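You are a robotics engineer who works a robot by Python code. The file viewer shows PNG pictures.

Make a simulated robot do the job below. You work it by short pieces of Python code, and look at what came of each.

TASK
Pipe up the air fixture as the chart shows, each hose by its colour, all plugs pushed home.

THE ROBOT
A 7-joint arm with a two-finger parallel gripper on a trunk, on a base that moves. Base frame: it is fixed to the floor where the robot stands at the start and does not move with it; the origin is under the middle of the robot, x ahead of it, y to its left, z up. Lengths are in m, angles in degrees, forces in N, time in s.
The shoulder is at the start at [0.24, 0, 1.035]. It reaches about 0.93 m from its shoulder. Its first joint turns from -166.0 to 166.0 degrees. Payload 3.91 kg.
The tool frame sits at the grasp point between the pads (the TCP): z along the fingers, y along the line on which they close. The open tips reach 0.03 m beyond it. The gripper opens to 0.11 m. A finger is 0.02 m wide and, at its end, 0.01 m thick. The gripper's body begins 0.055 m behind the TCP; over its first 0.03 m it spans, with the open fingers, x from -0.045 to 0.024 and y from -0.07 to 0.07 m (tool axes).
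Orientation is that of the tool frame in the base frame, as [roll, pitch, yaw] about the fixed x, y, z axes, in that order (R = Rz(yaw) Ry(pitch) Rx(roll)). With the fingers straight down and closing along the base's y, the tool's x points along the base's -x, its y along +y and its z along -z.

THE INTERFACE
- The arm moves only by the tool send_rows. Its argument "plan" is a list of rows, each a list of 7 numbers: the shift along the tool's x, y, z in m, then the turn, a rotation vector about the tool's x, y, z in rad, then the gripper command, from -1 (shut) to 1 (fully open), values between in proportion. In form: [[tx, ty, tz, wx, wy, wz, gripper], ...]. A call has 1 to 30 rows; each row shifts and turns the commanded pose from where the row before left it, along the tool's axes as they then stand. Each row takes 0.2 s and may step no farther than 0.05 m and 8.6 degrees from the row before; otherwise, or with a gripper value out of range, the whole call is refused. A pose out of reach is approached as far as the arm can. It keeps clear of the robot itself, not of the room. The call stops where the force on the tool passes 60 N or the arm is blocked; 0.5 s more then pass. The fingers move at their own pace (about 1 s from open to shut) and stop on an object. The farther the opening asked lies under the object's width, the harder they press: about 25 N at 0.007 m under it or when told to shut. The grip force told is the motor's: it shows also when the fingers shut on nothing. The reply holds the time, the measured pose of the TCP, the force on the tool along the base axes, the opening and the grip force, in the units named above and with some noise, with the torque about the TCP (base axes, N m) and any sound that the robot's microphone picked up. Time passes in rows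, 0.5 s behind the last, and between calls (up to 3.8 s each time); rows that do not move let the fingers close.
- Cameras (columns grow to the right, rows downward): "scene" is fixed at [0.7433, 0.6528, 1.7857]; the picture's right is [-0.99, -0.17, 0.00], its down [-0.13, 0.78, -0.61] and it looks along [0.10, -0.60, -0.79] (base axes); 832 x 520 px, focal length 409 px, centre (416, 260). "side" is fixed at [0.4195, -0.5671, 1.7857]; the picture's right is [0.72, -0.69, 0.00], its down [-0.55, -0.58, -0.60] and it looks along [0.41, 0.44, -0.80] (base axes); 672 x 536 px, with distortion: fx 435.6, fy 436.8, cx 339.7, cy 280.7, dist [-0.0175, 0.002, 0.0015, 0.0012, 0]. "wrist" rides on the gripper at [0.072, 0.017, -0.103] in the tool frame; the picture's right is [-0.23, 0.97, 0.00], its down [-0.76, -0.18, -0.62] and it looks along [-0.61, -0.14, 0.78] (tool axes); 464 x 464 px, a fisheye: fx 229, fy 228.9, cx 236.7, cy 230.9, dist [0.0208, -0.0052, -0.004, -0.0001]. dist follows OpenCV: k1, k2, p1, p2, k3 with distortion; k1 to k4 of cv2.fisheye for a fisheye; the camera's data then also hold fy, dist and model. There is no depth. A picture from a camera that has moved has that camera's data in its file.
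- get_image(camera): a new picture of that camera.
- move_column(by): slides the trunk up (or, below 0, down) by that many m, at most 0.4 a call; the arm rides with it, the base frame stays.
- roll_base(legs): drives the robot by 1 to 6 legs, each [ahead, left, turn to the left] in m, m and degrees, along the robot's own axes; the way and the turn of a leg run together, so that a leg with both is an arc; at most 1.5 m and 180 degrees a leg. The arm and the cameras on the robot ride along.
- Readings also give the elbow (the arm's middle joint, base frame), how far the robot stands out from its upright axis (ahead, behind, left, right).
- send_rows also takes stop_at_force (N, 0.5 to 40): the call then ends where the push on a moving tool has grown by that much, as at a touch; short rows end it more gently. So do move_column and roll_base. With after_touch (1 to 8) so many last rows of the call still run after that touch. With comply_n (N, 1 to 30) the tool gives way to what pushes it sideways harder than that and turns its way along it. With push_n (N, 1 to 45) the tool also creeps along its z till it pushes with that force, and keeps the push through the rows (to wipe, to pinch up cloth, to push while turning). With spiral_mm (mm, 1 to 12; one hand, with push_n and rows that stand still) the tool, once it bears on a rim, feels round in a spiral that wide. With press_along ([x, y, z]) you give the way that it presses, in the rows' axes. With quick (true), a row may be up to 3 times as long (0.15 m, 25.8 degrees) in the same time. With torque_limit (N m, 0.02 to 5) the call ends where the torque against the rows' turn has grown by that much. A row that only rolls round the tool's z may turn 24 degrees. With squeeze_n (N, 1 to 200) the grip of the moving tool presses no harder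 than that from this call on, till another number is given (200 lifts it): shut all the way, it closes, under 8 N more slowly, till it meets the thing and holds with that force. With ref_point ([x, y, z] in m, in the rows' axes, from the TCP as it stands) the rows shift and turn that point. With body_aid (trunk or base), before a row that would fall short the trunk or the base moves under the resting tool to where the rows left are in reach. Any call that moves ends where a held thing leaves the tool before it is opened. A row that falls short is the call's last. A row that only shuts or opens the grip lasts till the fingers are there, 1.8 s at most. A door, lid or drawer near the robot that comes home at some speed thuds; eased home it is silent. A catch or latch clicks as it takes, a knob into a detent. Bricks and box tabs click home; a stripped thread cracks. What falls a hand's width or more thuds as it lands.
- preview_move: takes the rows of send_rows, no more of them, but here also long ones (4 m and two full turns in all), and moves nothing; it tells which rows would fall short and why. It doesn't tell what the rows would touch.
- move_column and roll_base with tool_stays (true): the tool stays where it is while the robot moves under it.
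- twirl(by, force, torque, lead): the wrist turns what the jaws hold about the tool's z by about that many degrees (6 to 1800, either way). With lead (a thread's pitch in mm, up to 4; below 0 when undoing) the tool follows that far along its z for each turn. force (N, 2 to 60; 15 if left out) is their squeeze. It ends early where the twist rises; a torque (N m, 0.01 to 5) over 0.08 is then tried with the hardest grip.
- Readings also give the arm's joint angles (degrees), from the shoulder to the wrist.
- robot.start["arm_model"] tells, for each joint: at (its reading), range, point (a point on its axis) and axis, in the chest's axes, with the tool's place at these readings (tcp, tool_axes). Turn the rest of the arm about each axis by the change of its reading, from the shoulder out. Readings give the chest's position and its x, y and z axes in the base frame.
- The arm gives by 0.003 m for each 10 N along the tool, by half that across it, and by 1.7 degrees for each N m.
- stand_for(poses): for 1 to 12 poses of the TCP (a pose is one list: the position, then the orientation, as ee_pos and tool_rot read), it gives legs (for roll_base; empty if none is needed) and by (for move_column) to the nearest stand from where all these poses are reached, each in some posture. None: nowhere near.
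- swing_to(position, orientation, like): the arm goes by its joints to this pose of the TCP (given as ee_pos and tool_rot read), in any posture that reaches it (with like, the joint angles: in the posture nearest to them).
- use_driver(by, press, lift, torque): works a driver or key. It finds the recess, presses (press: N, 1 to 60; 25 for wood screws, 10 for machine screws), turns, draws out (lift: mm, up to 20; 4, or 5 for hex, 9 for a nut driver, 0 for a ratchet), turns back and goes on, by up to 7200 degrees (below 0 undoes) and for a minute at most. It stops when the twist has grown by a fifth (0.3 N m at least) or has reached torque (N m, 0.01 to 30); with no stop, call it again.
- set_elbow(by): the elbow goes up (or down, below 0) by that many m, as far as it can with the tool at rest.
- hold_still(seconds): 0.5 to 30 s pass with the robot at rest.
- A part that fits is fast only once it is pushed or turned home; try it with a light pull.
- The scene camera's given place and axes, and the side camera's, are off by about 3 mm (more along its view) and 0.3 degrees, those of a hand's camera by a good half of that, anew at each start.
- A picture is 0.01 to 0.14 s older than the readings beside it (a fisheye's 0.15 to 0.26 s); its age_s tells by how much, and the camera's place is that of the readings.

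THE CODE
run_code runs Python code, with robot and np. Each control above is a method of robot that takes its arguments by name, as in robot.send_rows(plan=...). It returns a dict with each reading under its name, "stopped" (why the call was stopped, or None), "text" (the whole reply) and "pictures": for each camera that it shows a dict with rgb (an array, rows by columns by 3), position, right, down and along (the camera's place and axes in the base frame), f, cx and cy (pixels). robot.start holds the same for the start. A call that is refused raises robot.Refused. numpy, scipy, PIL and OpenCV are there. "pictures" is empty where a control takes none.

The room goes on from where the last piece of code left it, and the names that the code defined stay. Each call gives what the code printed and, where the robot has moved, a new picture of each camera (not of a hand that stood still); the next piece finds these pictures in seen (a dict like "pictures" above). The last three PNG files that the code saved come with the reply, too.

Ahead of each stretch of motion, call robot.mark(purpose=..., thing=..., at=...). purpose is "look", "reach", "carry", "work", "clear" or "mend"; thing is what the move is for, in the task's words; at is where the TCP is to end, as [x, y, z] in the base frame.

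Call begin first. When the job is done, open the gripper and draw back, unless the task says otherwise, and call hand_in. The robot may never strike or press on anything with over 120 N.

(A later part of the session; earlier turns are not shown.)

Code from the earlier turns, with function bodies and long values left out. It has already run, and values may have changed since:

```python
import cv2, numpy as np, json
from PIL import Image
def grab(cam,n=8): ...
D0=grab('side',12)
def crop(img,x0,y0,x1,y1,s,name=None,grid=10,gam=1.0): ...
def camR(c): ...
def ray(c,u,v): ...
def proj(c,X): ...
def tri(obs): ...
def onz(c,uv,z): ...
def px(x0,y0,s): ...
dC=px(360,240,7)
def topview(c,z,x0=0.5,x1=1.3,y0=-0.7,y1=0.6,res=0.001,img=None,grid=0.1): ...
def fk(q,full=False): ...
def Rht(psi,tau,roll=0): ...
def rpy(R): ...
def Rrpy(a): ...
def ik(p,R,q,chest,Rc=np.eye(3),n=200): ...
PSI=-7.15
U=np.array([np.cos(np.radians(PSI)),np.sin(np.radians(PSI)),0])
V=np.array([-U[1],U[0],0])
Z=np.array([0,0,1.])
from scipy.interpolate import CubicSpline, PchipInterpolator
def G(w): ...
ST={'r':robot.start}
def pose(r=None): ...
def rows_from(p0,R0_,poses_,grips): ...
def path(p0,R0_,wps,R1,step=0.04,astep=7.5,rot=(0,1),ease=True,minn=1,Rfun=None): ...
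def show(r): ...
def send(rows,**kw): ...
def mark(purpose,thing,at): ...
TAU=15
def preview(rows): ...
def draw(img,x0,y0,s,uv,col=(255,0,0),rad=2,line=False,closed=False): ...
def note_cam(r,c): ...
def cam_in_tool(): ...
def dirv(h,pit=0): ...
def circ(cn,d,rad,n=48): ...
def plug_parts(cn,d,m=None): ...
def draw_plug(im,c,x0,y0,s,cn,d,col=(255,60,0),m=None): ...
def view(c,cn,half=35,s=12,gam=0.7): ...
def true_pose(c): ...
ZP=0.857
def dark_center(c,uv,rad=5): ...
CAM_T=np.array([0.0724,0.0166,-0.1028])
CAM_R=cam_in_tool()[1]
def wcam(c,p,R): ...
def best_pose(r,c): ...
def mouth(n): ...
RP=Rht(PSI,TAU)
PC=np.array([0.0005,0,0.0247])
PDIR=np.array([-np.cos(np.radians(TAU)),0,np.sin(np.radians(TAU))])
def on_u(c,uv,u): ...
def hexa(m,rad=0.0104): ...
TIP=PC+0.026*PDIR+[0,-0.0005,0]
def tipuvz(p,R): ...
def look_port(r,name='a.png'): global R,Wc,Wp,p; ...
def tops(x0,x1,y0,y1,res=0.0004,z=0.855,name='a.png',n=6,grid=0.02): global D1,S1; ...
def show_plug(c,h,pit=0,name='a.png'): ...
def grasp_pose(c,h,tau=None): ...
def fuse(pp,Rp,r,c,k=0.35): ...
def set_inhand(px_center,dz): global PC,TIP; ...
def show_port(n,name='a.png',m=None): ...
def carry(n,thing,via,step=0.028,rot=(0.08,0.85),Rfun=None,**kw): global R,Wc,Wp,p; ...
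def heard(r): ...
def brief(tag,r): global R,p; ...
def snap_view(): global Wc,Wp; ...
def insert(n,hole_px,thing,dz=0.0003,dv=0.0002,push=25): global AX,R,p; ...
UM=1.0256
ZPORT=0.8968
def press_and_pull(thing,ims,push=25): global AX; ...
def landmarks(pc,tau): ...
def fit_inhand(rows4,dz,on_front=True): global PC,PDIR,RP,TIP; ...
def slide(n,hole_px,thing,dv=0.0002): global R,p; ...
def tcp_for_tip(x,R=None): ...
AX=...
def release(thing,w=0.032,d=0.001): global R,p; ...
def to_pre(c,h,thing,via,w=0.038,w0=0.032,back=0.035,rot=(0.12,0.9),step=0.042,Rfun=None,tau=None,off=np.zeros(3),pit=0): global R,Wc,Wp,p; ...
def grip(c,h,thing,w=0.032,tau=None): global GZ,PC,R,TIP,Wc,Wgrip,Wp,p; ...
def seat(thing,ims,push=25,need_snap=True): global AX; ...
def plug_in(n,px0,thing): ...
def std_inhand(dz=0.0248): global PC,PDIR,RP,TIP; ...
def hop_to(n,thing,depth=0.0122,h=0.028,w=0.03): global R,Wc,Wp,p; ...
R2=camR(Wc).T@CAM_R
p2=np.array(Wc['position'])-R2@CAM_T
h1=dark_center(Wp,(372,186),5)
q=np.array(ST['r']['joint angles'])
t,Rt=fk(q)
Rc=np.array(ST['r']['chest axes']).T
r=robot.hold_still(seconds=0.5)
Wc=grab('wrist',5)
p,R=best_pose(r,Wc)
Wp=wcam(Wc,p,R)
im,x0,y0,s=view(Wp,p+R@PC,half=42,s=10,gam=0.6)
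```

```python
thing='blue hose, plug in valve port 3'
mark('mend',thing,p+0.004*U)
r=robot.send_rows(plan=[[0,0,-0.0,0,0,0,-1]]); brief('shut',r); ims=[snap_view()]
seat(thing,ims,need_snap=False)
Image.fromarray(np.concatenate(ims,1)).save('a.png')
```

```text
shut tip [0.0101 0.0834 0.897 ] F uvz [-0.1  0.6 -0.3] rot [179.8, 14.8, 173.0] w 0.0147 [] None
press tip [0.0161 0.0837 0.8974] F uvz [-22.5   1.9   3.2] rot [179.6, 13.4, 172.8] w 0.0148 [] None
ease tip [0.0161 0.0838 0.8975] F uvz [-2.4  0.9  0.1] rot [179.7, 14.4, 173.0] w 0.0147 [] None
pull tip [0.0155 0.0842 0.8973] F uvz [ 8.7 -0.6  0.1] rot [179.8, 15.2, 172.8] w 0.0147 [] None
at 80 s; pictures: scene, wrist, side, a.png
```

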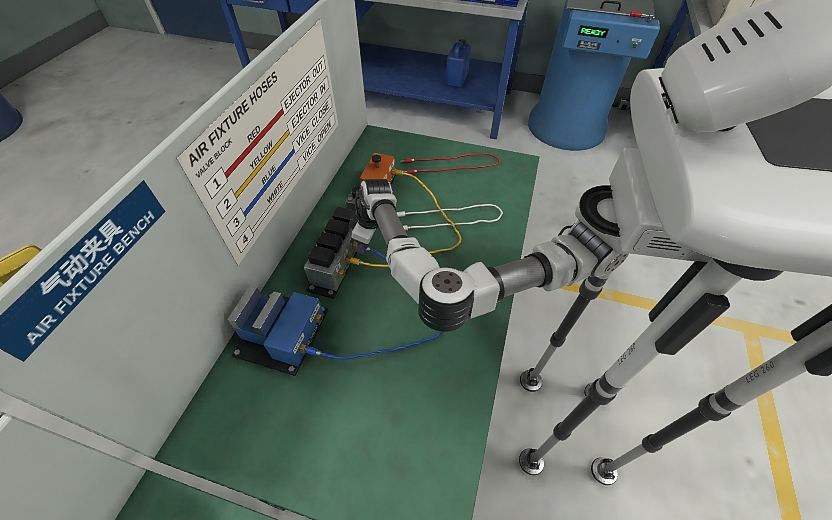

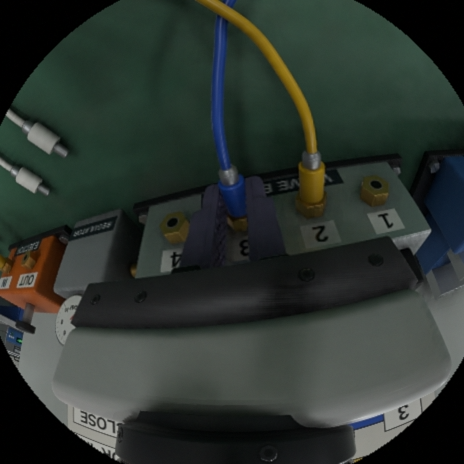

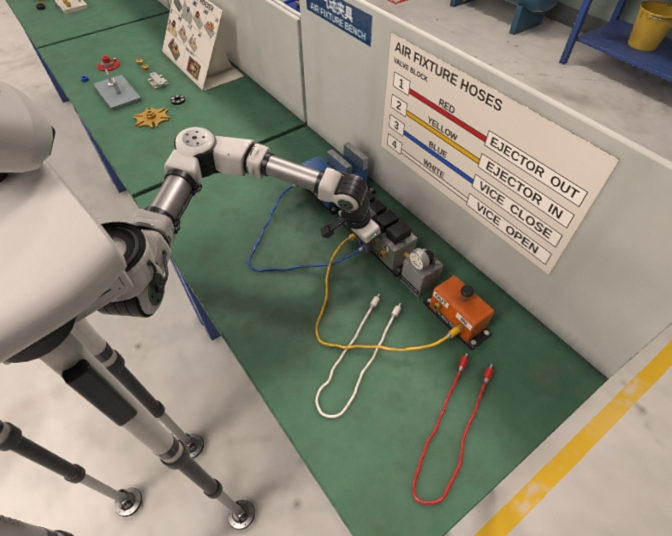

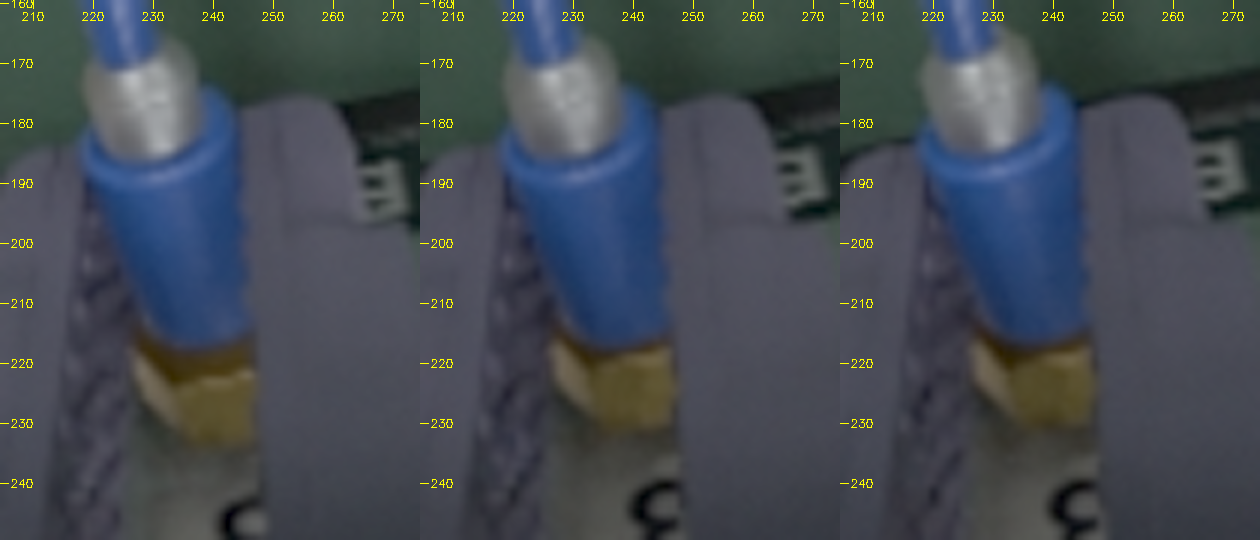

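```python
from scipy.optimize import minimize
def resample(P,n):
    P=np.array(P,float); s=np.r_[0,np.cumsum(np.linalg.norm(np.diff(P,axis=0),axis=1))]; t=np.linspace(0,s[-1],n+1)
    return CubicSpline(s,P)(t)
def fromtop(px_): return [(1.3-Y*0.001,0.6-X*0.001) for X,Y in px_]
HB=fromtop([(454,394),(437,406),(385,440),(345,470),(305,505),(278,522),(240,565),(220,595),(222,625),(245,637),(285,617),(318,595),(340,570),(400,522),(440,483),(478,455),(494,443)])
HW=fromtop([(772,376),(779,400),(797,465),(812,520),(828,575),(845,610),(850,650),(888,671),(920,645),(912,595),(888,550),(872,480),(855,435),(838,378),(830,354)])
HR=fromtop([(1035,350),(1042,375),(1060,440),(1082,510),(1096,570),(1115,625),(1142,653),(1175,622),(1172,570),(1150,520),(1128,480),(1112,410),(1100,355),(1092,330)])
def simulate(H,traj,ell=0.08,mu=0.8,plug=0.25,n=30,lift=0.17,wall=1.037,start=None):
    X=resample(H,n); h=np.linalg.norm(np.diff(X,axis=0),axis=1); th0=np.unwrap(np.arctan2(*np.diff(X,axis=0)[:,::-1].T)); k0=np.diff(th0)
    K=ell**3/h.mean()*np.ones(n-1); K[-1]*=1.5; s=np.r_[0,np.cumsum(h)]
    wt=h.mean()*np.clip((s-lift)/0.04,0,1); wt[-1]+=plug*0.8; wt[-2]+=plug*0.2; wt*=mu
    th=th0.copy(); out=[]
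    for (x,y,hd) in traj:
        a=np.radians(hd)+np.pi; a+=2*np.pi*np.round((th[0]-a)/2/np.pi); Xp=X.copy()
        def f(t):
            T=np.r_[a,t]; D=np.c_[np.cos(T),np.sin(T)]*h[:,None]; Y=np.r_[[[0,0]],np.cumsum(D,0)]+[x,y]
            dk=np.diff(T)-k0; d=Y-Xp; nr=np.sqrt((d**2).sum(1)+1e-8)
            tipp=Y[-1]+0.026*D[-1]/h[-1]; pen=max(0,tipp@U[:2]-wall)
            E=0.5*(K*dk**2).sum()+(wt*nr).sum()+500*pen**2
            gY=(wt/nr)[:,None]*d; gY[-1]+=1000*pen*U[:2]; S=np.cumsum(gY[::-1],0)[::-1][1:]
            g=-S[:,0]*D[:,1]+S[:,1]*D[:,0]; g[-1]+=1000*pen*0.026*(-U[0]*np.sin(T[-1])+U[1]*np.cos(T[-1])); g[1:]+=K*dk; g[:-1]-=K*dk
            return E*100,g[1:]*100
        r_=minimize(f,th[1:],jac=True,method='BFGS',options=dict(maxiter=400,gtol=1e-4)); th=np.r_[a,r_.x]
        X=np.r_[[[0,0]],np.cumsum(np.c_[np.cos(th),np.sin(th)]*h[:,None],0)]+[x,y]
    return X,np.degrees(np.arctan2(np.sin(th[-1]),np.cos(th[-1])))
def traj(P,step=0.01):
    P=np.array(P,float); s=np.r_[0,np.cumsum(np.linalg.norm(np.diff(P[:,:2],axis=0),axis=1))]; return PchipInterpolator(s,P)(np.linspace(0,s[-1],int(s[-1]/step)+1))
tb=traj([(0.905,0.147,-54),(0.955,0.26,-20),(1.0,0.29,-8),(1.055,0.282,-7)])
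print('seen: B2 0.868,0.081,-56 (from .857,.106,-50)')
for ell in (0.07,0.09,0.11):
    for plug in (0.1,0.3):
        X,hd=simulate(HB,tb,ell=ell,plug=plug); print(ell,plug,X[-1].round(3),round(hd),'bend',X[15].round(3))
```

```text
seen: B2 0.868,0.081,-56 (from .857,.106,-50)
0.07 0.1 [0.857 0.106] -53 bend [0.729 0.381]
0.07 0.3 [0.857 0.106] -53 bend [0.729 0.381]
0.09 0.1 [0.857 0.106] -53 bend [0.732 0.387]
0.09 0.3 [0.857 0.106] -53 bend [0.732 0.387]
0.11 0.1 [0.857 0.106] -53 bend [0.735 0.393]
0.11 0.3 [0.857 0.106] -53 bend [0.735 0.393]
at 80 s; pictures: none, as the robot has not moved
```

```python
def fromtop2(px_): return [(1.15-Y*0.001,0.45-X*0.001) for X,Y in px_]
HY=fromtop2([(183,299),(205,300),(270,303),(330,303),(390,311),(450,314),(485,332),(502,358),(490,383),(462,391),(400,380),(330,377),(270,372),(195,368),(172,368)])
ty=traj([(0.851,0.264,90),(0.895,0.195,68),(0.925,0.07,36),(0.925,-0.13,36),(0.905,-0.25,8),(0.90,-0.33,-6),(0.973,-0.372,-7)])
print('seen: B2 0.868,0.081,-56 ; Y2 0.781,0.194,91')
print('blue bend seen',onz(D0,(198,232),0.852).round(3))
for ell,plug in ((0.13,0.1),(0.16,0.1),(0.16,0.3),(0.2,0.1),(0.2,0.3),(0.25,0.3)):
    X,hd=simulate(HB,tb,ell=ell,plug=plug); X2,hd2=simulate(HY,ty,ell=ell,plug=plug,lift=0.22); print(ell,plug,X[-1].round(3),round(hd),'bend',X[15].round(3),'| Y2',X2[-1].round(3),round(hd2),'bend',X2[15].round(3))
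```

```text
seen: B2 0.868,0.081,-56 ; Y2 0.781,0.194,91
blue bend seen [0.725 0.358 0.852]
0.13 0.1 [0.857 0.106] -52 bend [0.737 0.398] | Y2 [0.78  0.179] 91 bend [ 0.719 -0.152]
0.16 0.1 [0.857 0.098] -58 bend [0.739 0.4  ] | Y2 [0.792 0.125] 85 bend [ 0.687 -0.193]
0.16 0.3 [0.857 0.106] -53 bend [0.74  0.405] | Y2 [0.781 0.167] 92 bend [ 0.712 -0.161]
0.2 0.1 [0.863 0.09 ] -65 bend [0.738 0.396] | Y2 [0.821 0.041] 72 bend [ 0.657 -0.252]
0.2 0.3 [0.857 0.102] -64 bend [0.744 0.41 ] | Y2 [0.791 0.096] 83 bend [ 0.673 -0.217]
0.25 0.3 [0.862 0.097] -68 bend [0.742 0.405] | Y2 [0.805 0.012] 73 bend [ 0.647 -0.283]
at 80 s; pictures: none, as the robot has not moved
```

```python
cand={'direct':[(0.923,-0.169,18),(0.94,-0.05,25),(0.96,0.12,15),(0.985,0.2,-5),(1.044,0.198,-7)],
'back':[(0.923,-0.169,18),(0.87,-0.05,35),(0.86,0.1,35),(0.92,0.2,0),(1.044,0.198,-7)],
'back2':[(0.923,-0.169,18),(0.82,-0.05,40),(0.80,0.13,45),(0.9,0.215,0),(1.044,0.198,-7)]}
for k,P_ in cand.items():
    for ell in (0.12,0.17):
        X,hd=simulate(HW,traj(P_),ell=ell,plug=0.15,lift=0.2); print('white',k,ell,X[-1].round(3),'u',round(X[-1]@U[:2],3),round(hd),'bend',X[15].round(3))
cand={'direct':[(0.949,-0.431,19),(0.93,-0.3,30),(0.94,-0.05,25),(0.965,0.055,-5),(1.026,0.056,-7)],
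'back':[(0.949,-0.431,19),(0.86,-0.3,40),(0.85,-0.08,45),(0.91,0.06,0),(1.026,0.056,-7)],
'back2':[(0.949,-0.431,19),(0.80,-0.3,45),(0.78,-0.05,50),(0.88,0.07,0),(1.026,0.056,-7)]}
for k,P_ in cand.items():
    for ell in (0.12,0.17):
        X,hd=simulate(HR,traj(P_),ell=ell,plug=0.15,lift=0.2); print('red',k,ell,X[-1].round(3),'u',round(X[-1]@U[:2],3),round(hd),'bend',X[15].round(3))
```

```text
white direct 0.12 [ 0.957 -0.245] u 0.98 -45 bend [0.767 0.029]
white direct 0.17 [ 0.965 -0.223] u 0.985 -57 bend [0.762 0.041]
white back 0.12 [ 0.946 -0.237] u 0.969 -45 bend [0.76  0.039]
white back 0.17 [ 0.93  -0.211] u 0.949 -60 bend [0.747 0.066]
white back2 0.12 [ 0.942 -0.234] u 0.964 -46 bend [0.757 0.043]
white back2 0.17 [ 0.914 -0.2  ] u 0.931 -60 bend [0.739 0.083]
red direct 0.12 [ 0.939 -0.474] u 0.991 -63 bend [ 0.795 -0.165]
red direct 0.17 [ 0.929 -0.393] u 0.97 -64 bend [ 0.748 -0.109]
red back 0.12 [ 0.932 -0.464] u 0.983 -61 bend [ 0.785 -0.156]
red back 0.17 [ 0.907 -0.375] u 0.946 -63 bend [ 0.733 -0.087]
red back2 0.12 [ 0.921 -0.456] u 0.97 -61 bend [ 0.776 -0.147]
red back2 0.17 [ 0.881 -0.36 ] u 0.919 -65 bend [ 0.721 -0.063]
at 80 s; pictures: none, as the robot has not moved
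```

```python
_rows_from=rows_from
def to_pre(c,h,thing,via,w=0.036,w0=0.03,back=0.035,rot=(0.12,0.9),step=0.042,Rfun=None,tau=None,off=np.zeros(3),pit=0):
    global p,R,Wc,Wp
    g,Rg=grasp_pose(c,h,tau); pre=g-back*Rg[:,2]+off
    ps=path(p,R,list(via)+[pre],Rg,rot=rot,step=step,Rfun=Rfun); ps.append(ps[-1]); n=len(ps)
    rows=rows_from(p,R,ps,[G(w0)]*3+[G(w)]*(n-3)); print(n,pre)
    if preview(rows):
        mark('reach',thing,g); r=send(rows)
        Wc=grab('wrist',5); p,R=fuse(pre,Rg,r,Wc,k=0.6); Wp=wcam(Wc,p,R)
        show_plug(c,h,pit)
def carry(n,thing,via,step=0.028,rot=(0.08,0.85),Rfun=None,**kw):
    global p,R,Wc,Wp
    goal=tcp_for_tip(mouth(n)-0.018*U+0.005*V)
    ps=path(p,R,list(via(goal))+[goal],RP,step=step,astep=6.5,rot=rot,Rfun=Rfun); ps.append(ps[-1]); rows=rows_from(p,R,ps,[-1]*len(ps)); print(len(ps),goal)
    if preview(rows):
        mark('carry',thing,goal); r=send(rows,**kw)
        Wc=grab('wrist',5); p,R=fuse(goal,RP,r,Wc,k=0.5); Wp=wcam(Wc,p,R); show_port(n)
def seat(thing,ims,push=25,need_snap=True):
    global AX
    AX=[float(x) for x in RP.T@U]
    r=robot.send_rows(plan=[[0,0,0,0,0,0,-1]]*6,push_n=push,press_along=AX); brief('press',r); ims.append(snap_view())
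    if heard(r) or not need_snap:
        mark('work',thing+': light pull',p)
        r=robot.send_rows(plan=[[0,0,0,0,0,0,-1]]*4,push_n=1,press_along=AX); brief('ease',r)
        r=robot.send_rows(plan=[[0,0,0,0,0,0,-1]]*3,push_n=4,press_along=[-x for x in AX]); brief('pull',r); ims.append(snap_view())
D1=grab('side',4); print('W1 now',onz(D1,dC(106,428),0.855).round(4),np.abs(D1['f32'][290:320,365:405]-D0['f32'][290:320,365:405]).mean())
crop(D1['f32'],360,280,410,325,12,'c.png')
cW1=np.array([0.923,-0.1685,ZP])
r=release('blue hose, plug in valve port 3',w=0.03,d=0.0015)
if r['gripper_width']>0.026:
    to_pre(cW1,19,'white hose, first plug',[p-0.028*R[:,2]-0.002*U,p+[-0.05,-0.06,0.045],cW1+[-0.018,0.006,0.085]],step=0.03)
```

```text
W1 now [ 0.9232 -0.1689  0.855 ] 8.696967
released tip [0.0137 0.0835 0.8979] F uvz [ 0.7 -1.2 -0.5] rot [179.8, 15.2, 172.8] w 0.0296 [] None
10 [ 0.90824349 -0.17358107  0.91524533]
preview: every row is in reach
t: 83.3
ee_pos: [0.9065, -0.1731, 0.9169]
tool_rot: [179.9, 15.0, -161.3]
force: [-0.7, 0.2, 0.0]
torque: [0.01, 0.01, -0.03]
gripper_width: 0.0355
grip_force: 0.0
joint angles: [-22.6, 99.9, 99.7, 111.7, 98.8, 82.0, 71.3]
elbow: [0.8049, 0.1573, 1.1906]
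joints allow a turn about the tool's z of: [100.0, -250.0]
trunk travel left (down, up): [-0.648, 0.034]
robot x, y, heading: [0.2223, 0.0529, 0.1]
stands out: [0.714, 0.34, 0.34, 0.34]
chest position: [0.3642, 0.0513, 1.1336]
chest axes: [[1.0, 0.0047, 0.0], [-0.0047, 1.0, 0.0], [0.0, 0.0, 1.0]]
measured - predicted mm [-1.5 -0.   1.2]
model centre px [[236.6 174.9]]
at 83 s; pictures: scene, wrist, side, c.png, b.png, a.png
```

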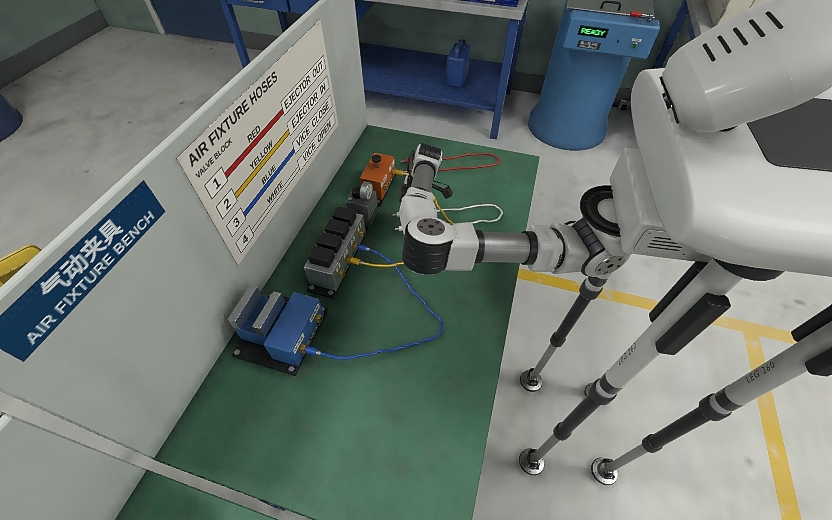

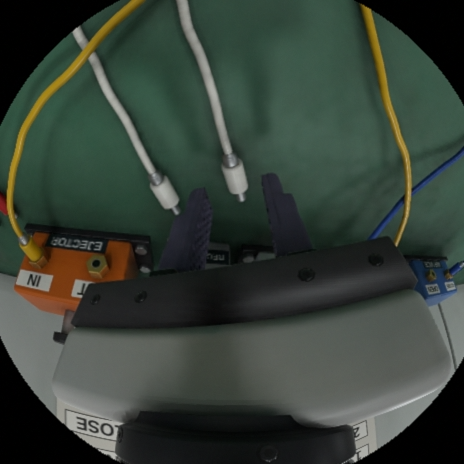

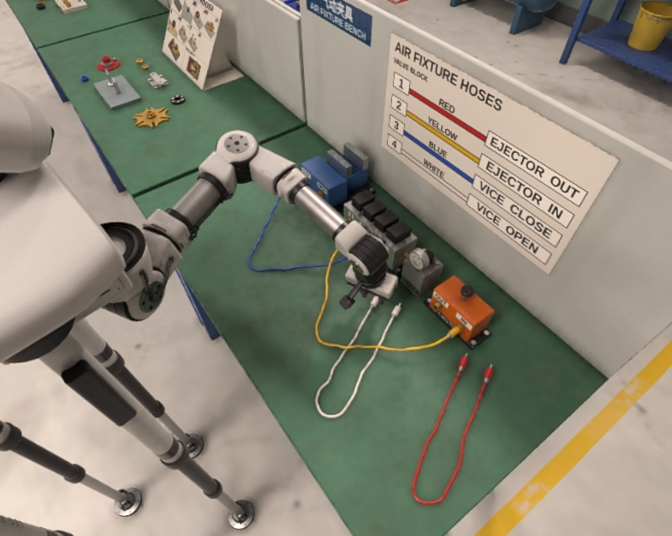

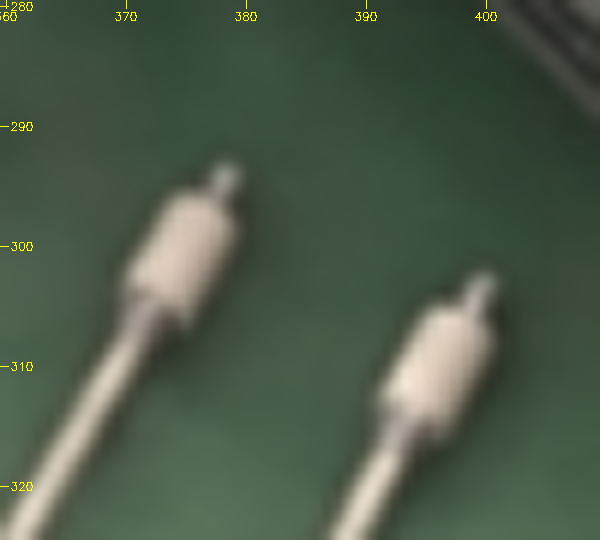

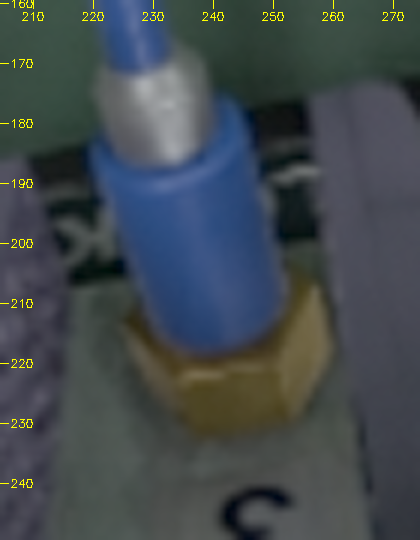

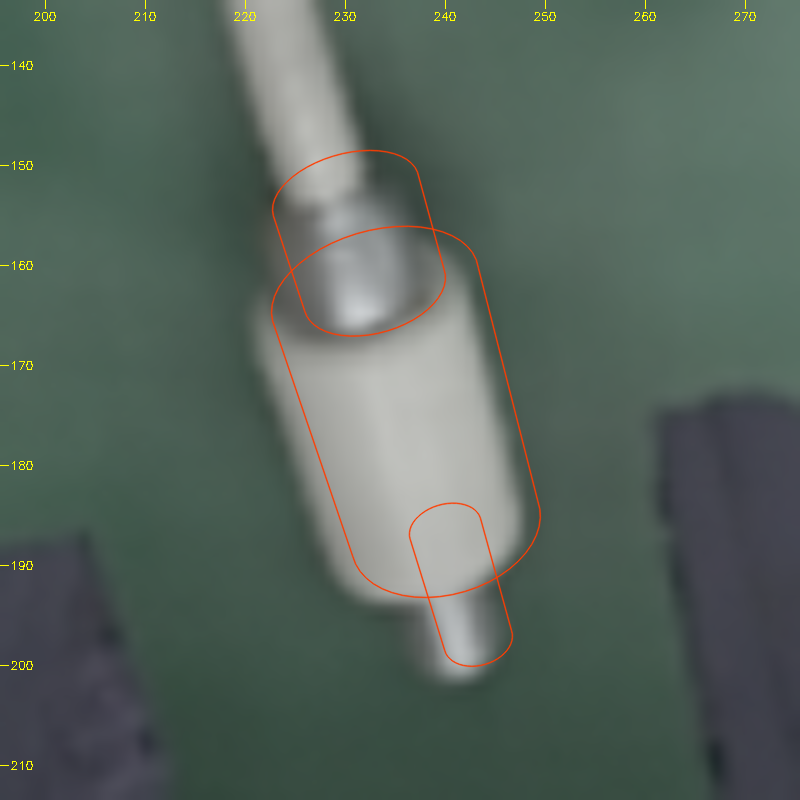

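```python
cW1=onz(Wp,(235.2,176.5),ZP); print(cW1)
grip(cW1,19,'white hose, first plug',w=0.03)
```

```text
[ 0.92464391 -0.16946242  0.857     ]
preview: every row is in reach
t: 85.2
ee_pos: [0.9191, -0.1717, 0.8823]
tool_rot: [180.0, 14.9, -160.7]
force: [-0.6, 0.5, 0.2]
torque: [0.0, 0.02, 0.01]
gripper_width: 0.0147
grip_force: 24.8
joint angles: [-21.7, 97.3, 103.3, 109.1, 102.0, 79.6, 71.5]
elbow: [0.8108, 0.1543, 1.1723]
joints allow a turn about the tool's z of: [100.0, -260.0]
trunk travel left (down, up): [-0.648, 0.034]
robot x, y, heading: [0.2223, 0.0529, 0.1]
stands out: [0.725, 0.34, 0.34, 0.34]
chest position: [0.3642, 0.0513, 1.1336]
chest axes: [[1.0, 0.0047, 0.0], [-0.0047, 1.0, 0.0], [0.0, 0.0, 1.0]]
measured - predicted mm [ 0.6 -0.3  0.5]
dz 0.0255
at 85 s; pictures: scene, wrist, side, a.png
```

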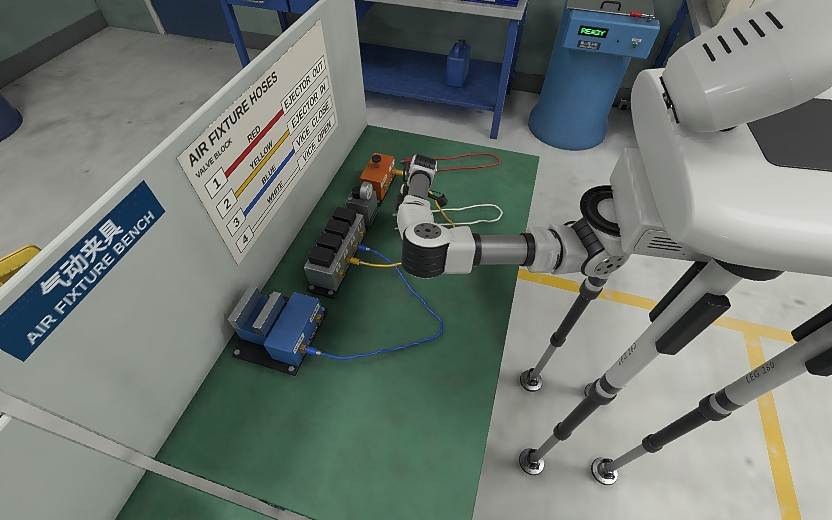

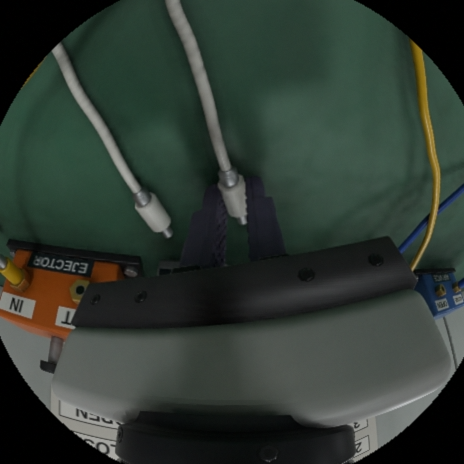

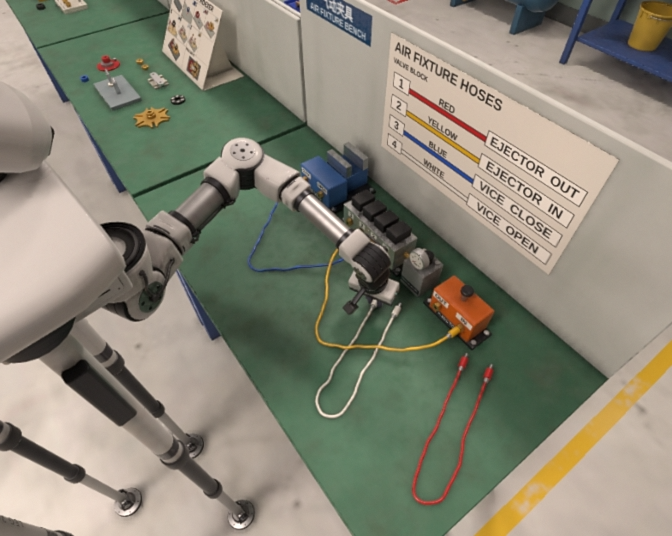

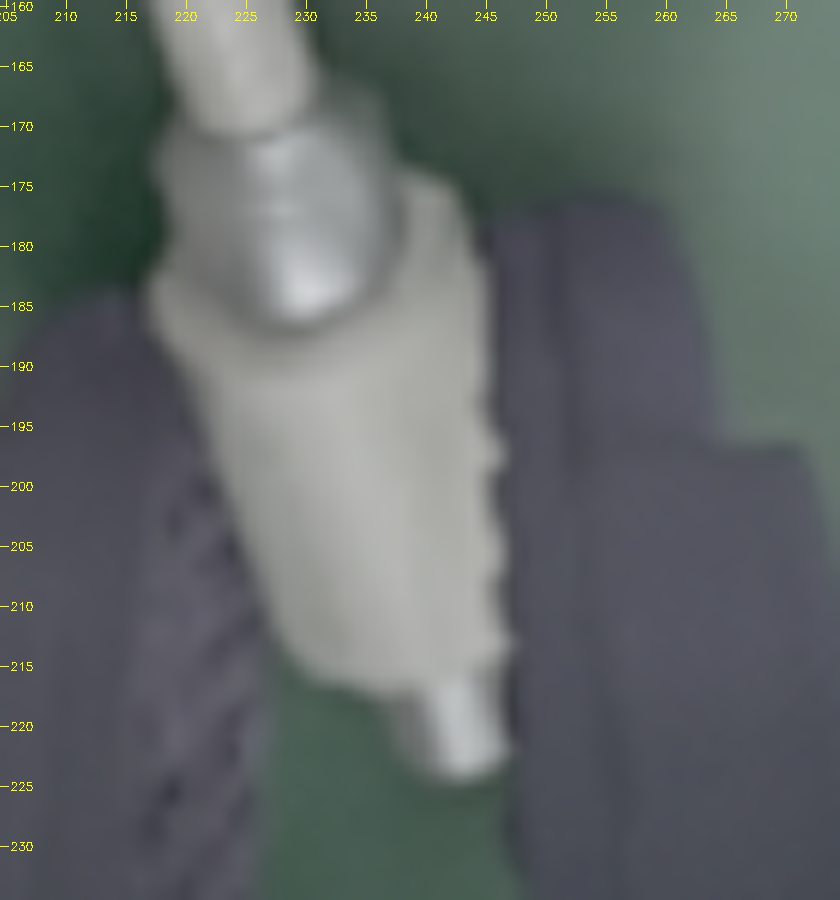

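```python
fit_inhand([171.2,187.4,217.2,224.6],0.0254)
tau_i=np.degrees(np.arctan2(PDIR[2],-PDIR[0]))
hf=PchipInterpolator([0,0.35,0.55,1.0,1.1],[19.2,30,28,PSI,PSI])
Rf=lambda a:Rht(float(hf(a)),TAU+(tau_i-TAU)*min(a,1))
thing='white hose, first plug to VICE OPEN'
carry('open',thing,lambda g:[p+[-0.006,0.004,0.035],np.array([0.868,-0.05,0.95]),np.array([0.862,0.09,0.948]),g-0.075*U-0.012*V+0.01*Z,g-0.025*U+0.001*Z],rot=(0.0,0.92),Rfun=Rf,step=0.026,stop_at_force=None) if False else carry('open',thing,lambda g:[p+[-0.006,0.004,0.035],np.array([0.868,-0.05,0.95]),np.array([0.862,0.09,0.948]),g-0.075*U-0.012*V+0.01*Z,g-0.025*U+0.001*Z],rot=(0.0,0.92),Rfun=Rf,step=0.026)
```

```text
PC [0.0006 0.     0.0252] nose-down -0.4 res [-0.03  0.02  0.03 -0.02]
23 [1.00949793 0.2075645  0.9212939 ]
preview: every row is in reach
t: 90.2
ee_pos: [1.0097, 0.2086, 0.9194]
tool_rot: [-179.8, 14.6, 172.8]
force: [-1.2, -1.4, -0.4]
torque: [-0.02, 0.01, 0.08]
gripper_width: 0.0147
grip_force: 24.8
joint angles: [-67.1, 96.1, 97.1, 99.4, 91.3, 68.6, 154.3]
elbow: [0.6364, 0.3678, 1.1627]
joints allow a turn about the tool's z of: [10.0, -330.0]
trunk travel left (down, up): [-0.648, 0.034]
robot x, y, heading: [0.2223, 0.0529, 0.1]
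stands out: [0.816, 0.34, 0.387, 0.34]
chest position: [0.3648, 0.0524, 1.1321]
chest axes: [[1.0, 0.0047, 0.0], [-0.0047, 1.0, 0.0], [0.0, 0.0, 1.0]]
measured - predicted mm [ 0.   0.6 -1.6]
mouth px [[241.9 237.4]] tip [-0.018   0.3313  0.896 ]
at 90 s; pictures: scene, wrist, side, a.png
```

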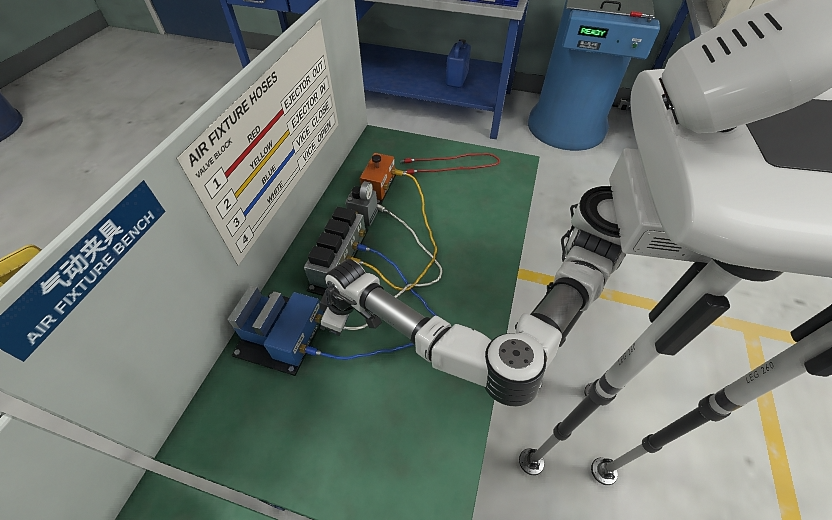

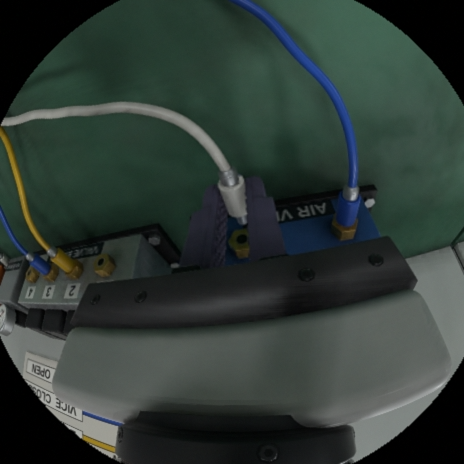

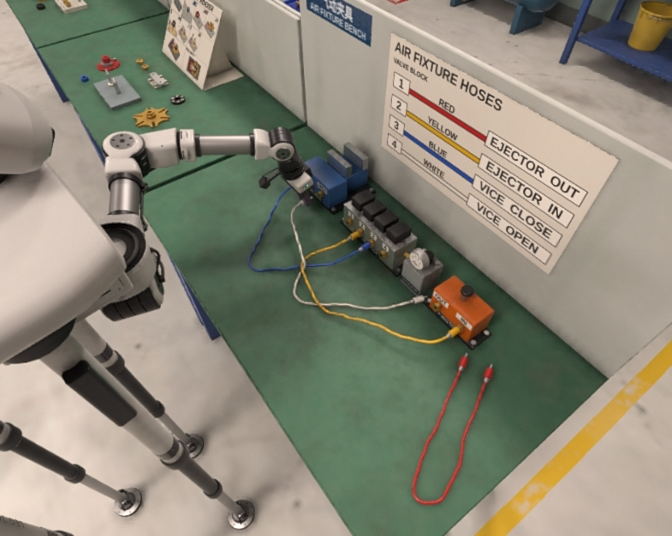

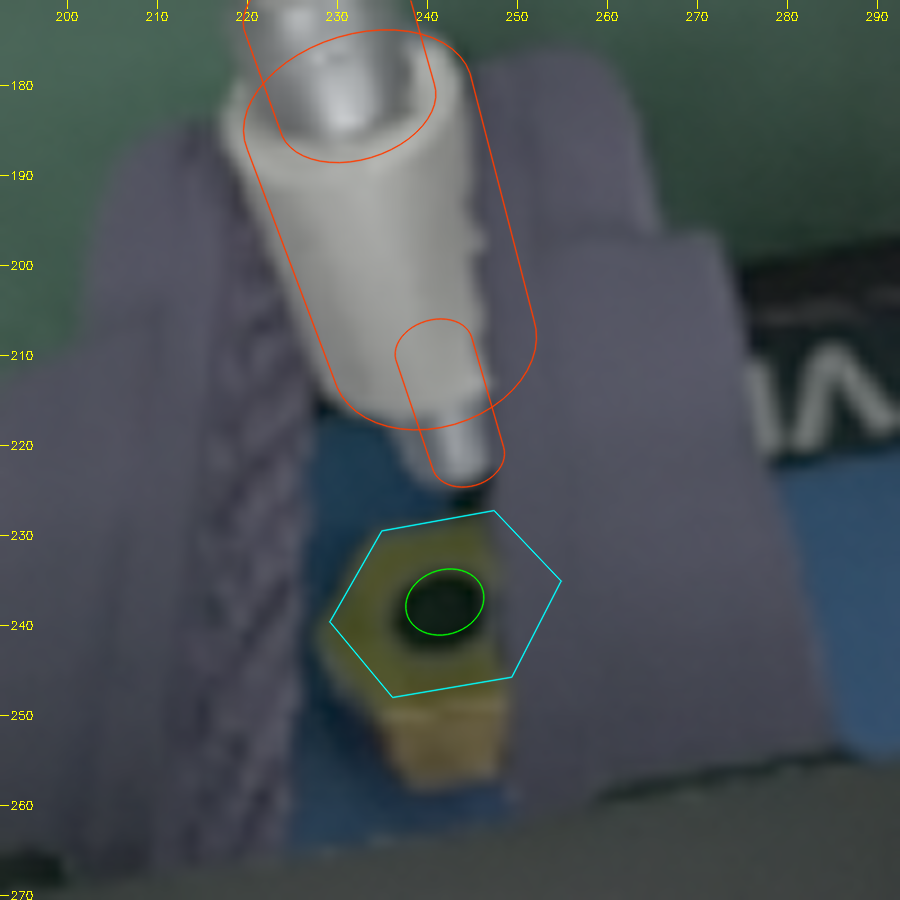

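```python
def slide(n,hole_px,thing,dv=0.0002):
    global p,R
    m=on_u(Wp,hole_px,UM); print('mouth seen v,z',round(m@V,4),round(m[2],4)); m[2]=0.8*m[2]+0.2*ZPORT; m=m+dv*V
    dv0=(p+R@TIP-m)@V
    tg=[m-0.011*U+0.25*dv0*V,m-0.005*U,m,m+0.005*U,m+0.010*U,m+0.015*U,m+0.018*U]
    ps=[(tcp_for_tip(x,RP),RP) for x in tg]; rows=rows_from(p,R,ps,[-1]*len(ps))
    if not preview(rows): return []
    mark('work',thing,tcp_for_tip(m+0.015*U,RP))
    r=robot.send_rows(plan=rows,stop_at_force=10); brief('slide',r); return [snap_view()]
plug_in('open',(241.2,238.8),'white hose, first plug into VICE OPEN'); print(ST['r']['joint angles'])
```

```text
[241.4 238.6]
mouth seen v,z 0.3256 0.8979
preview: every row is in reach
slide tip [0.0133 0.327  0.8966] F uvz [ 3.   1.5 -0.7] rot [180.0, 14.8, 173.1] w 0.0147 [] stopped in row 7: the force on the tool changed by as much as was asked; the commanded pose now lies on the row's line, as far along as the tool got
press tip [0.0155 0.3256 0.8963] F uvz [-24.6   1.9   1.3] rot [180.0, 13.2, 173.0] w 0.0147 ['heard: snap'] None
ease tip [0.0155 0.3257 0.8965] F uvz [-0.9  3.4  0.2] rot [-180.0, 14.4, 173.2] w 0.0147 [] None
pull tip [0.0165 0.3276 0.8967] F uvz [ 4.4  3.4 -0.5] rot [180.0, 14.6, 173.1] w 0.0147 [] None
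[-61.9, 95.8, 97.2, 92.9, 90.7, 69.1, 155.3]
at 96 s; pictures: scene, wrist, side, a.png
```

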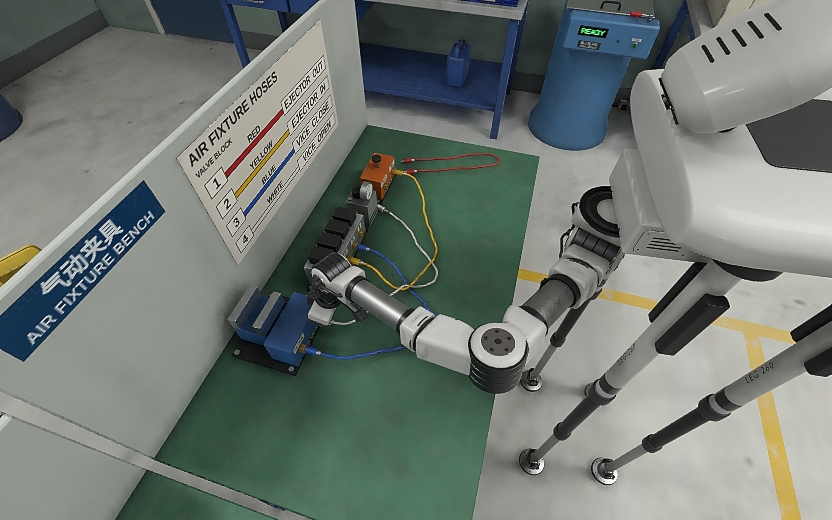

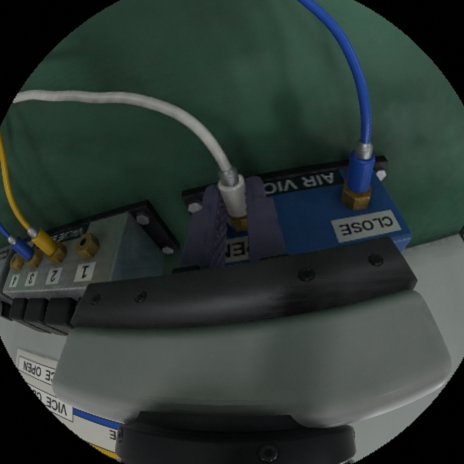

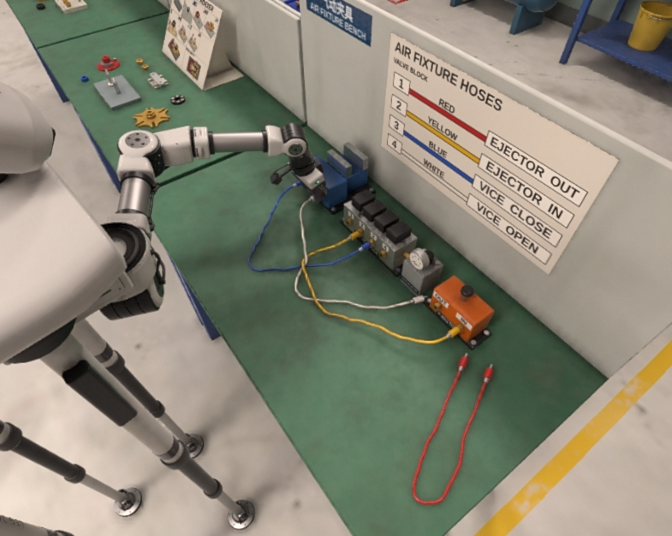

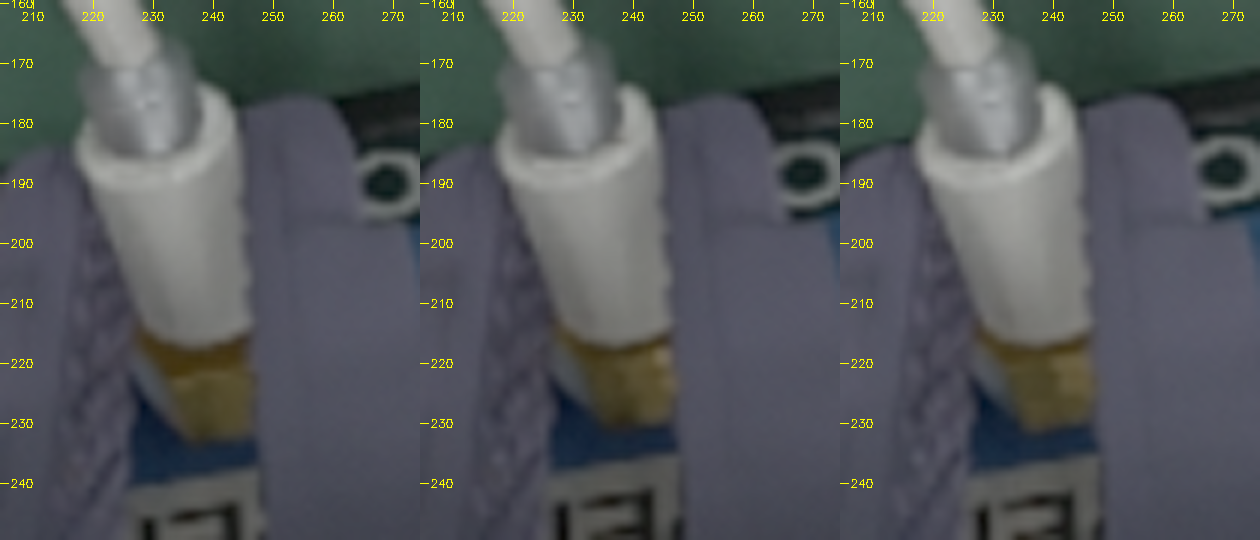

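```python
crop(Wc['f32'],325,130,400,225,8,'c.png',gam=0.6)
def hop_rows(n,depth=0.0112,h=0.028,w=0.03,extra=0.0):
    std_inhand(); g=tcp_for_tip(mouth(n)+depth*U); up=-RP[:,2]
    ps=path(p,R,[p+0.8*h*up+0.03*(g-p),(p+g)/2+1.1*h*up,g+0.8*h*up-0.03*(g-p),g],RP,step=0.02); ps.append((g+extra*U,RP))
    return g,rows_from(p,R,ps,[G(w)]*len(ps))
def hop_to(n,thing):
    global p,R,Wc,Wp
    g,rows=hop_rows(n)
    if preview(rows):
        mark('mend',thing,g); r=robot.send_rows(plan=rows); brief('hop',r); print(r['joint angles'])
        Wc=grab('wrist',5); p,R=fuse(g,RP,r,Wc,k=0.5); Wp=wcam(Wc,p,R)
        im,x0,y0,s=view(Wp,p+R@PC,half=42,s=10,gam=0.6); draw_plug(im,Wp,x0,y0,s,p+R@PC,R@PDIR); Image.fromarray(im).save('a.png')
if preview(hop_rows('close',extra=0.014)[1]):
    r=release('white hose, first plug',w=0.03)
    if r['gripper_width']>0.026: hop_to('close','blue hose, plug in VICE CLOSE')
```

```text
preview: every row is in reach
released tip [0.0147 0.327  0.8981] F uvz [ 0.2  0.2 -0.1] rot [180.0, 14.6, 173.1] w 0.0296 [] None
preview: every row is in reach
hop tip [0.011  0.4088 0.8966] F uvz [-0.   0.1 -0.6] rot [-179.9, 14.6, 172.5] w 0.0296 [] None
[-65.4, 94.2, 96.6, 84.2, 87.9, 69.5, 168.7]
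measured - predicted mm [-0.7 -1.7 -0.2]
at 99 s; pictures: scene, wrist, side, c.png, b.png, a.png
```

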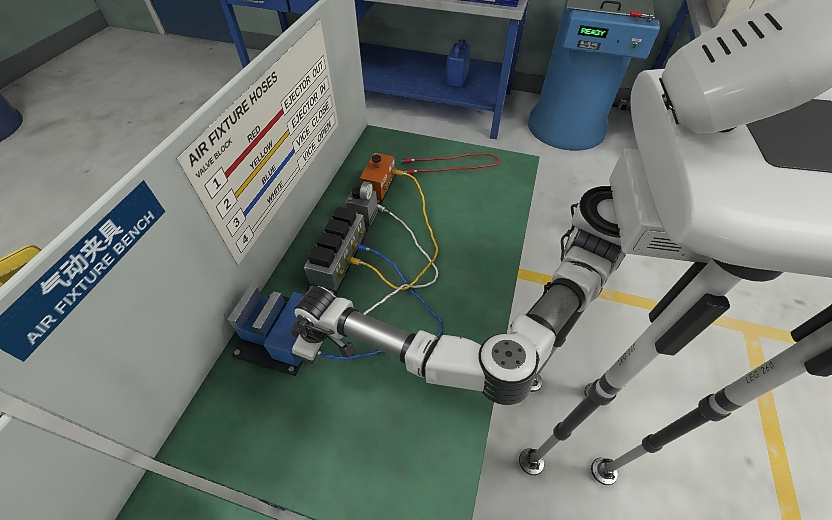

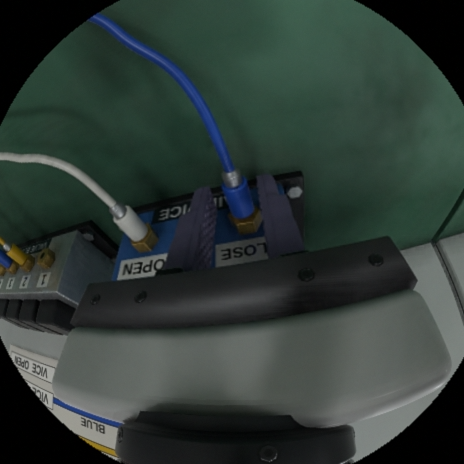

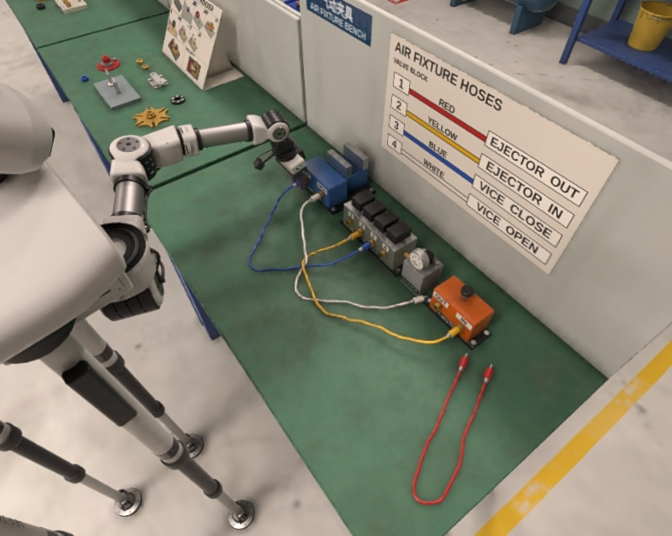

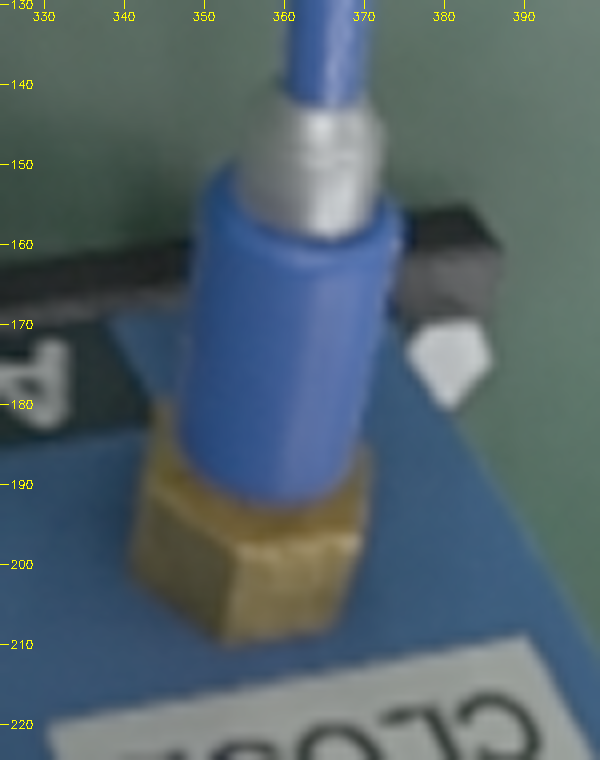

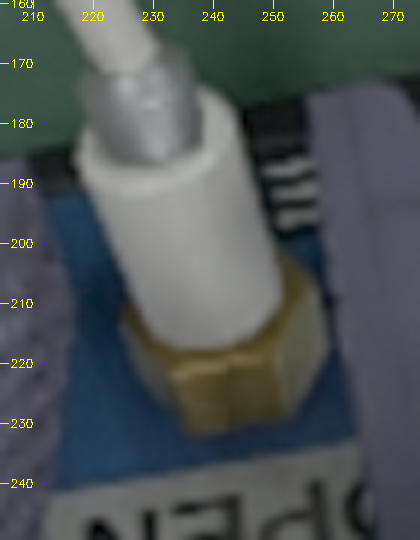

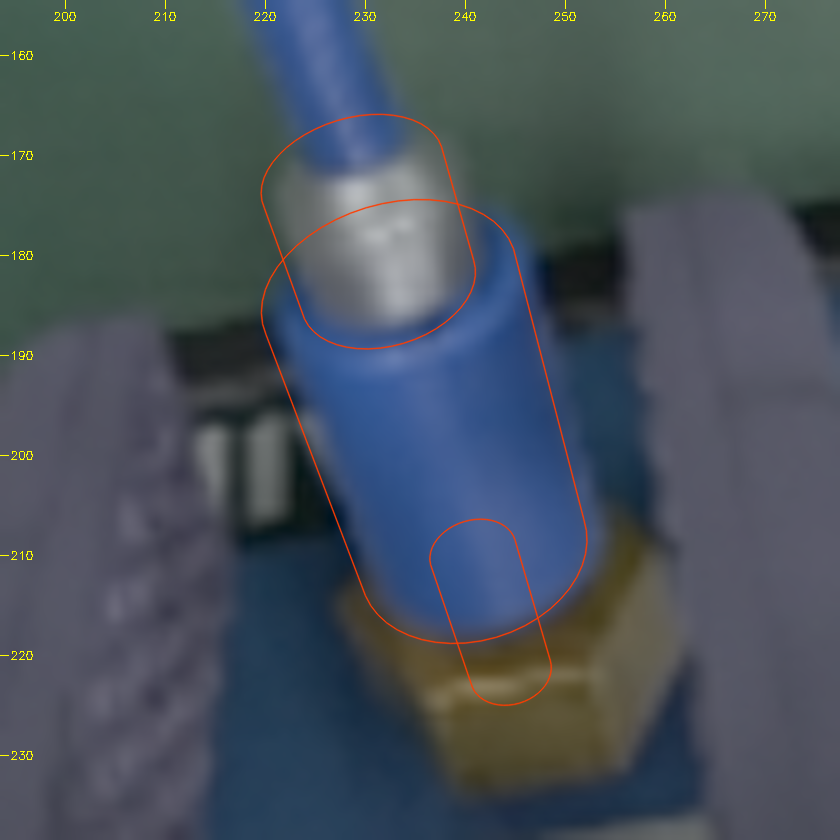

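```python
thing='blue hose, plug in VICE CLOSE'
mark('mend',thing,p+0.004*U+0.0018*V)
r=robot.send_rows(plan=[[0,0.0018,0,0,0,0,G(0.026)],[0,0,0,0,0,0,-1]]); brief('shut',r); ims=[snap_view()]
seat(thing,ims,need_snap=False); print(ST['r']['joint angles'])
Image.fromarray(np.concatenate(ims,1)).save('a.png')
f=tops(0.90,1.06,-0.31,-0.14,res=0.0003,name='b.png')
Image.fromarray(topview(D1,0.853,0.55,1.15,-0.62,0.45)).save('c.png')
```

```text
shut tip [0.0111 0.4109 0.895 ] F uvz [ 0.4  0.8 -0.2] rot [-179.9, 14.8, 172.6] w 0.0146 [] None
press tip [0.0151 0.4103 0.8951] F uvz [-22.6  -3.1   2.8] rot [-179.8, 13.2, 172.7] w 0.0146 [] None
ease tip [0.0151 0.4102 0.8952] F uvz [-3.7  1.3  0.6] rot [-179.9, 14.1, 172.7] w 0.0145 [] None
pull tip [0.0141 0.4105 0.8964] F uvz [5.9 2.2 0. ] rot [179.6, 15.0, 172.8] w 0.0145 [] None
[-65.0, 94.2, 96.7, 83.7, 88.3, 69.2, 168.6]
at 103 s; pictures: scene, wrist, side, a.png, b.png, c.png
```

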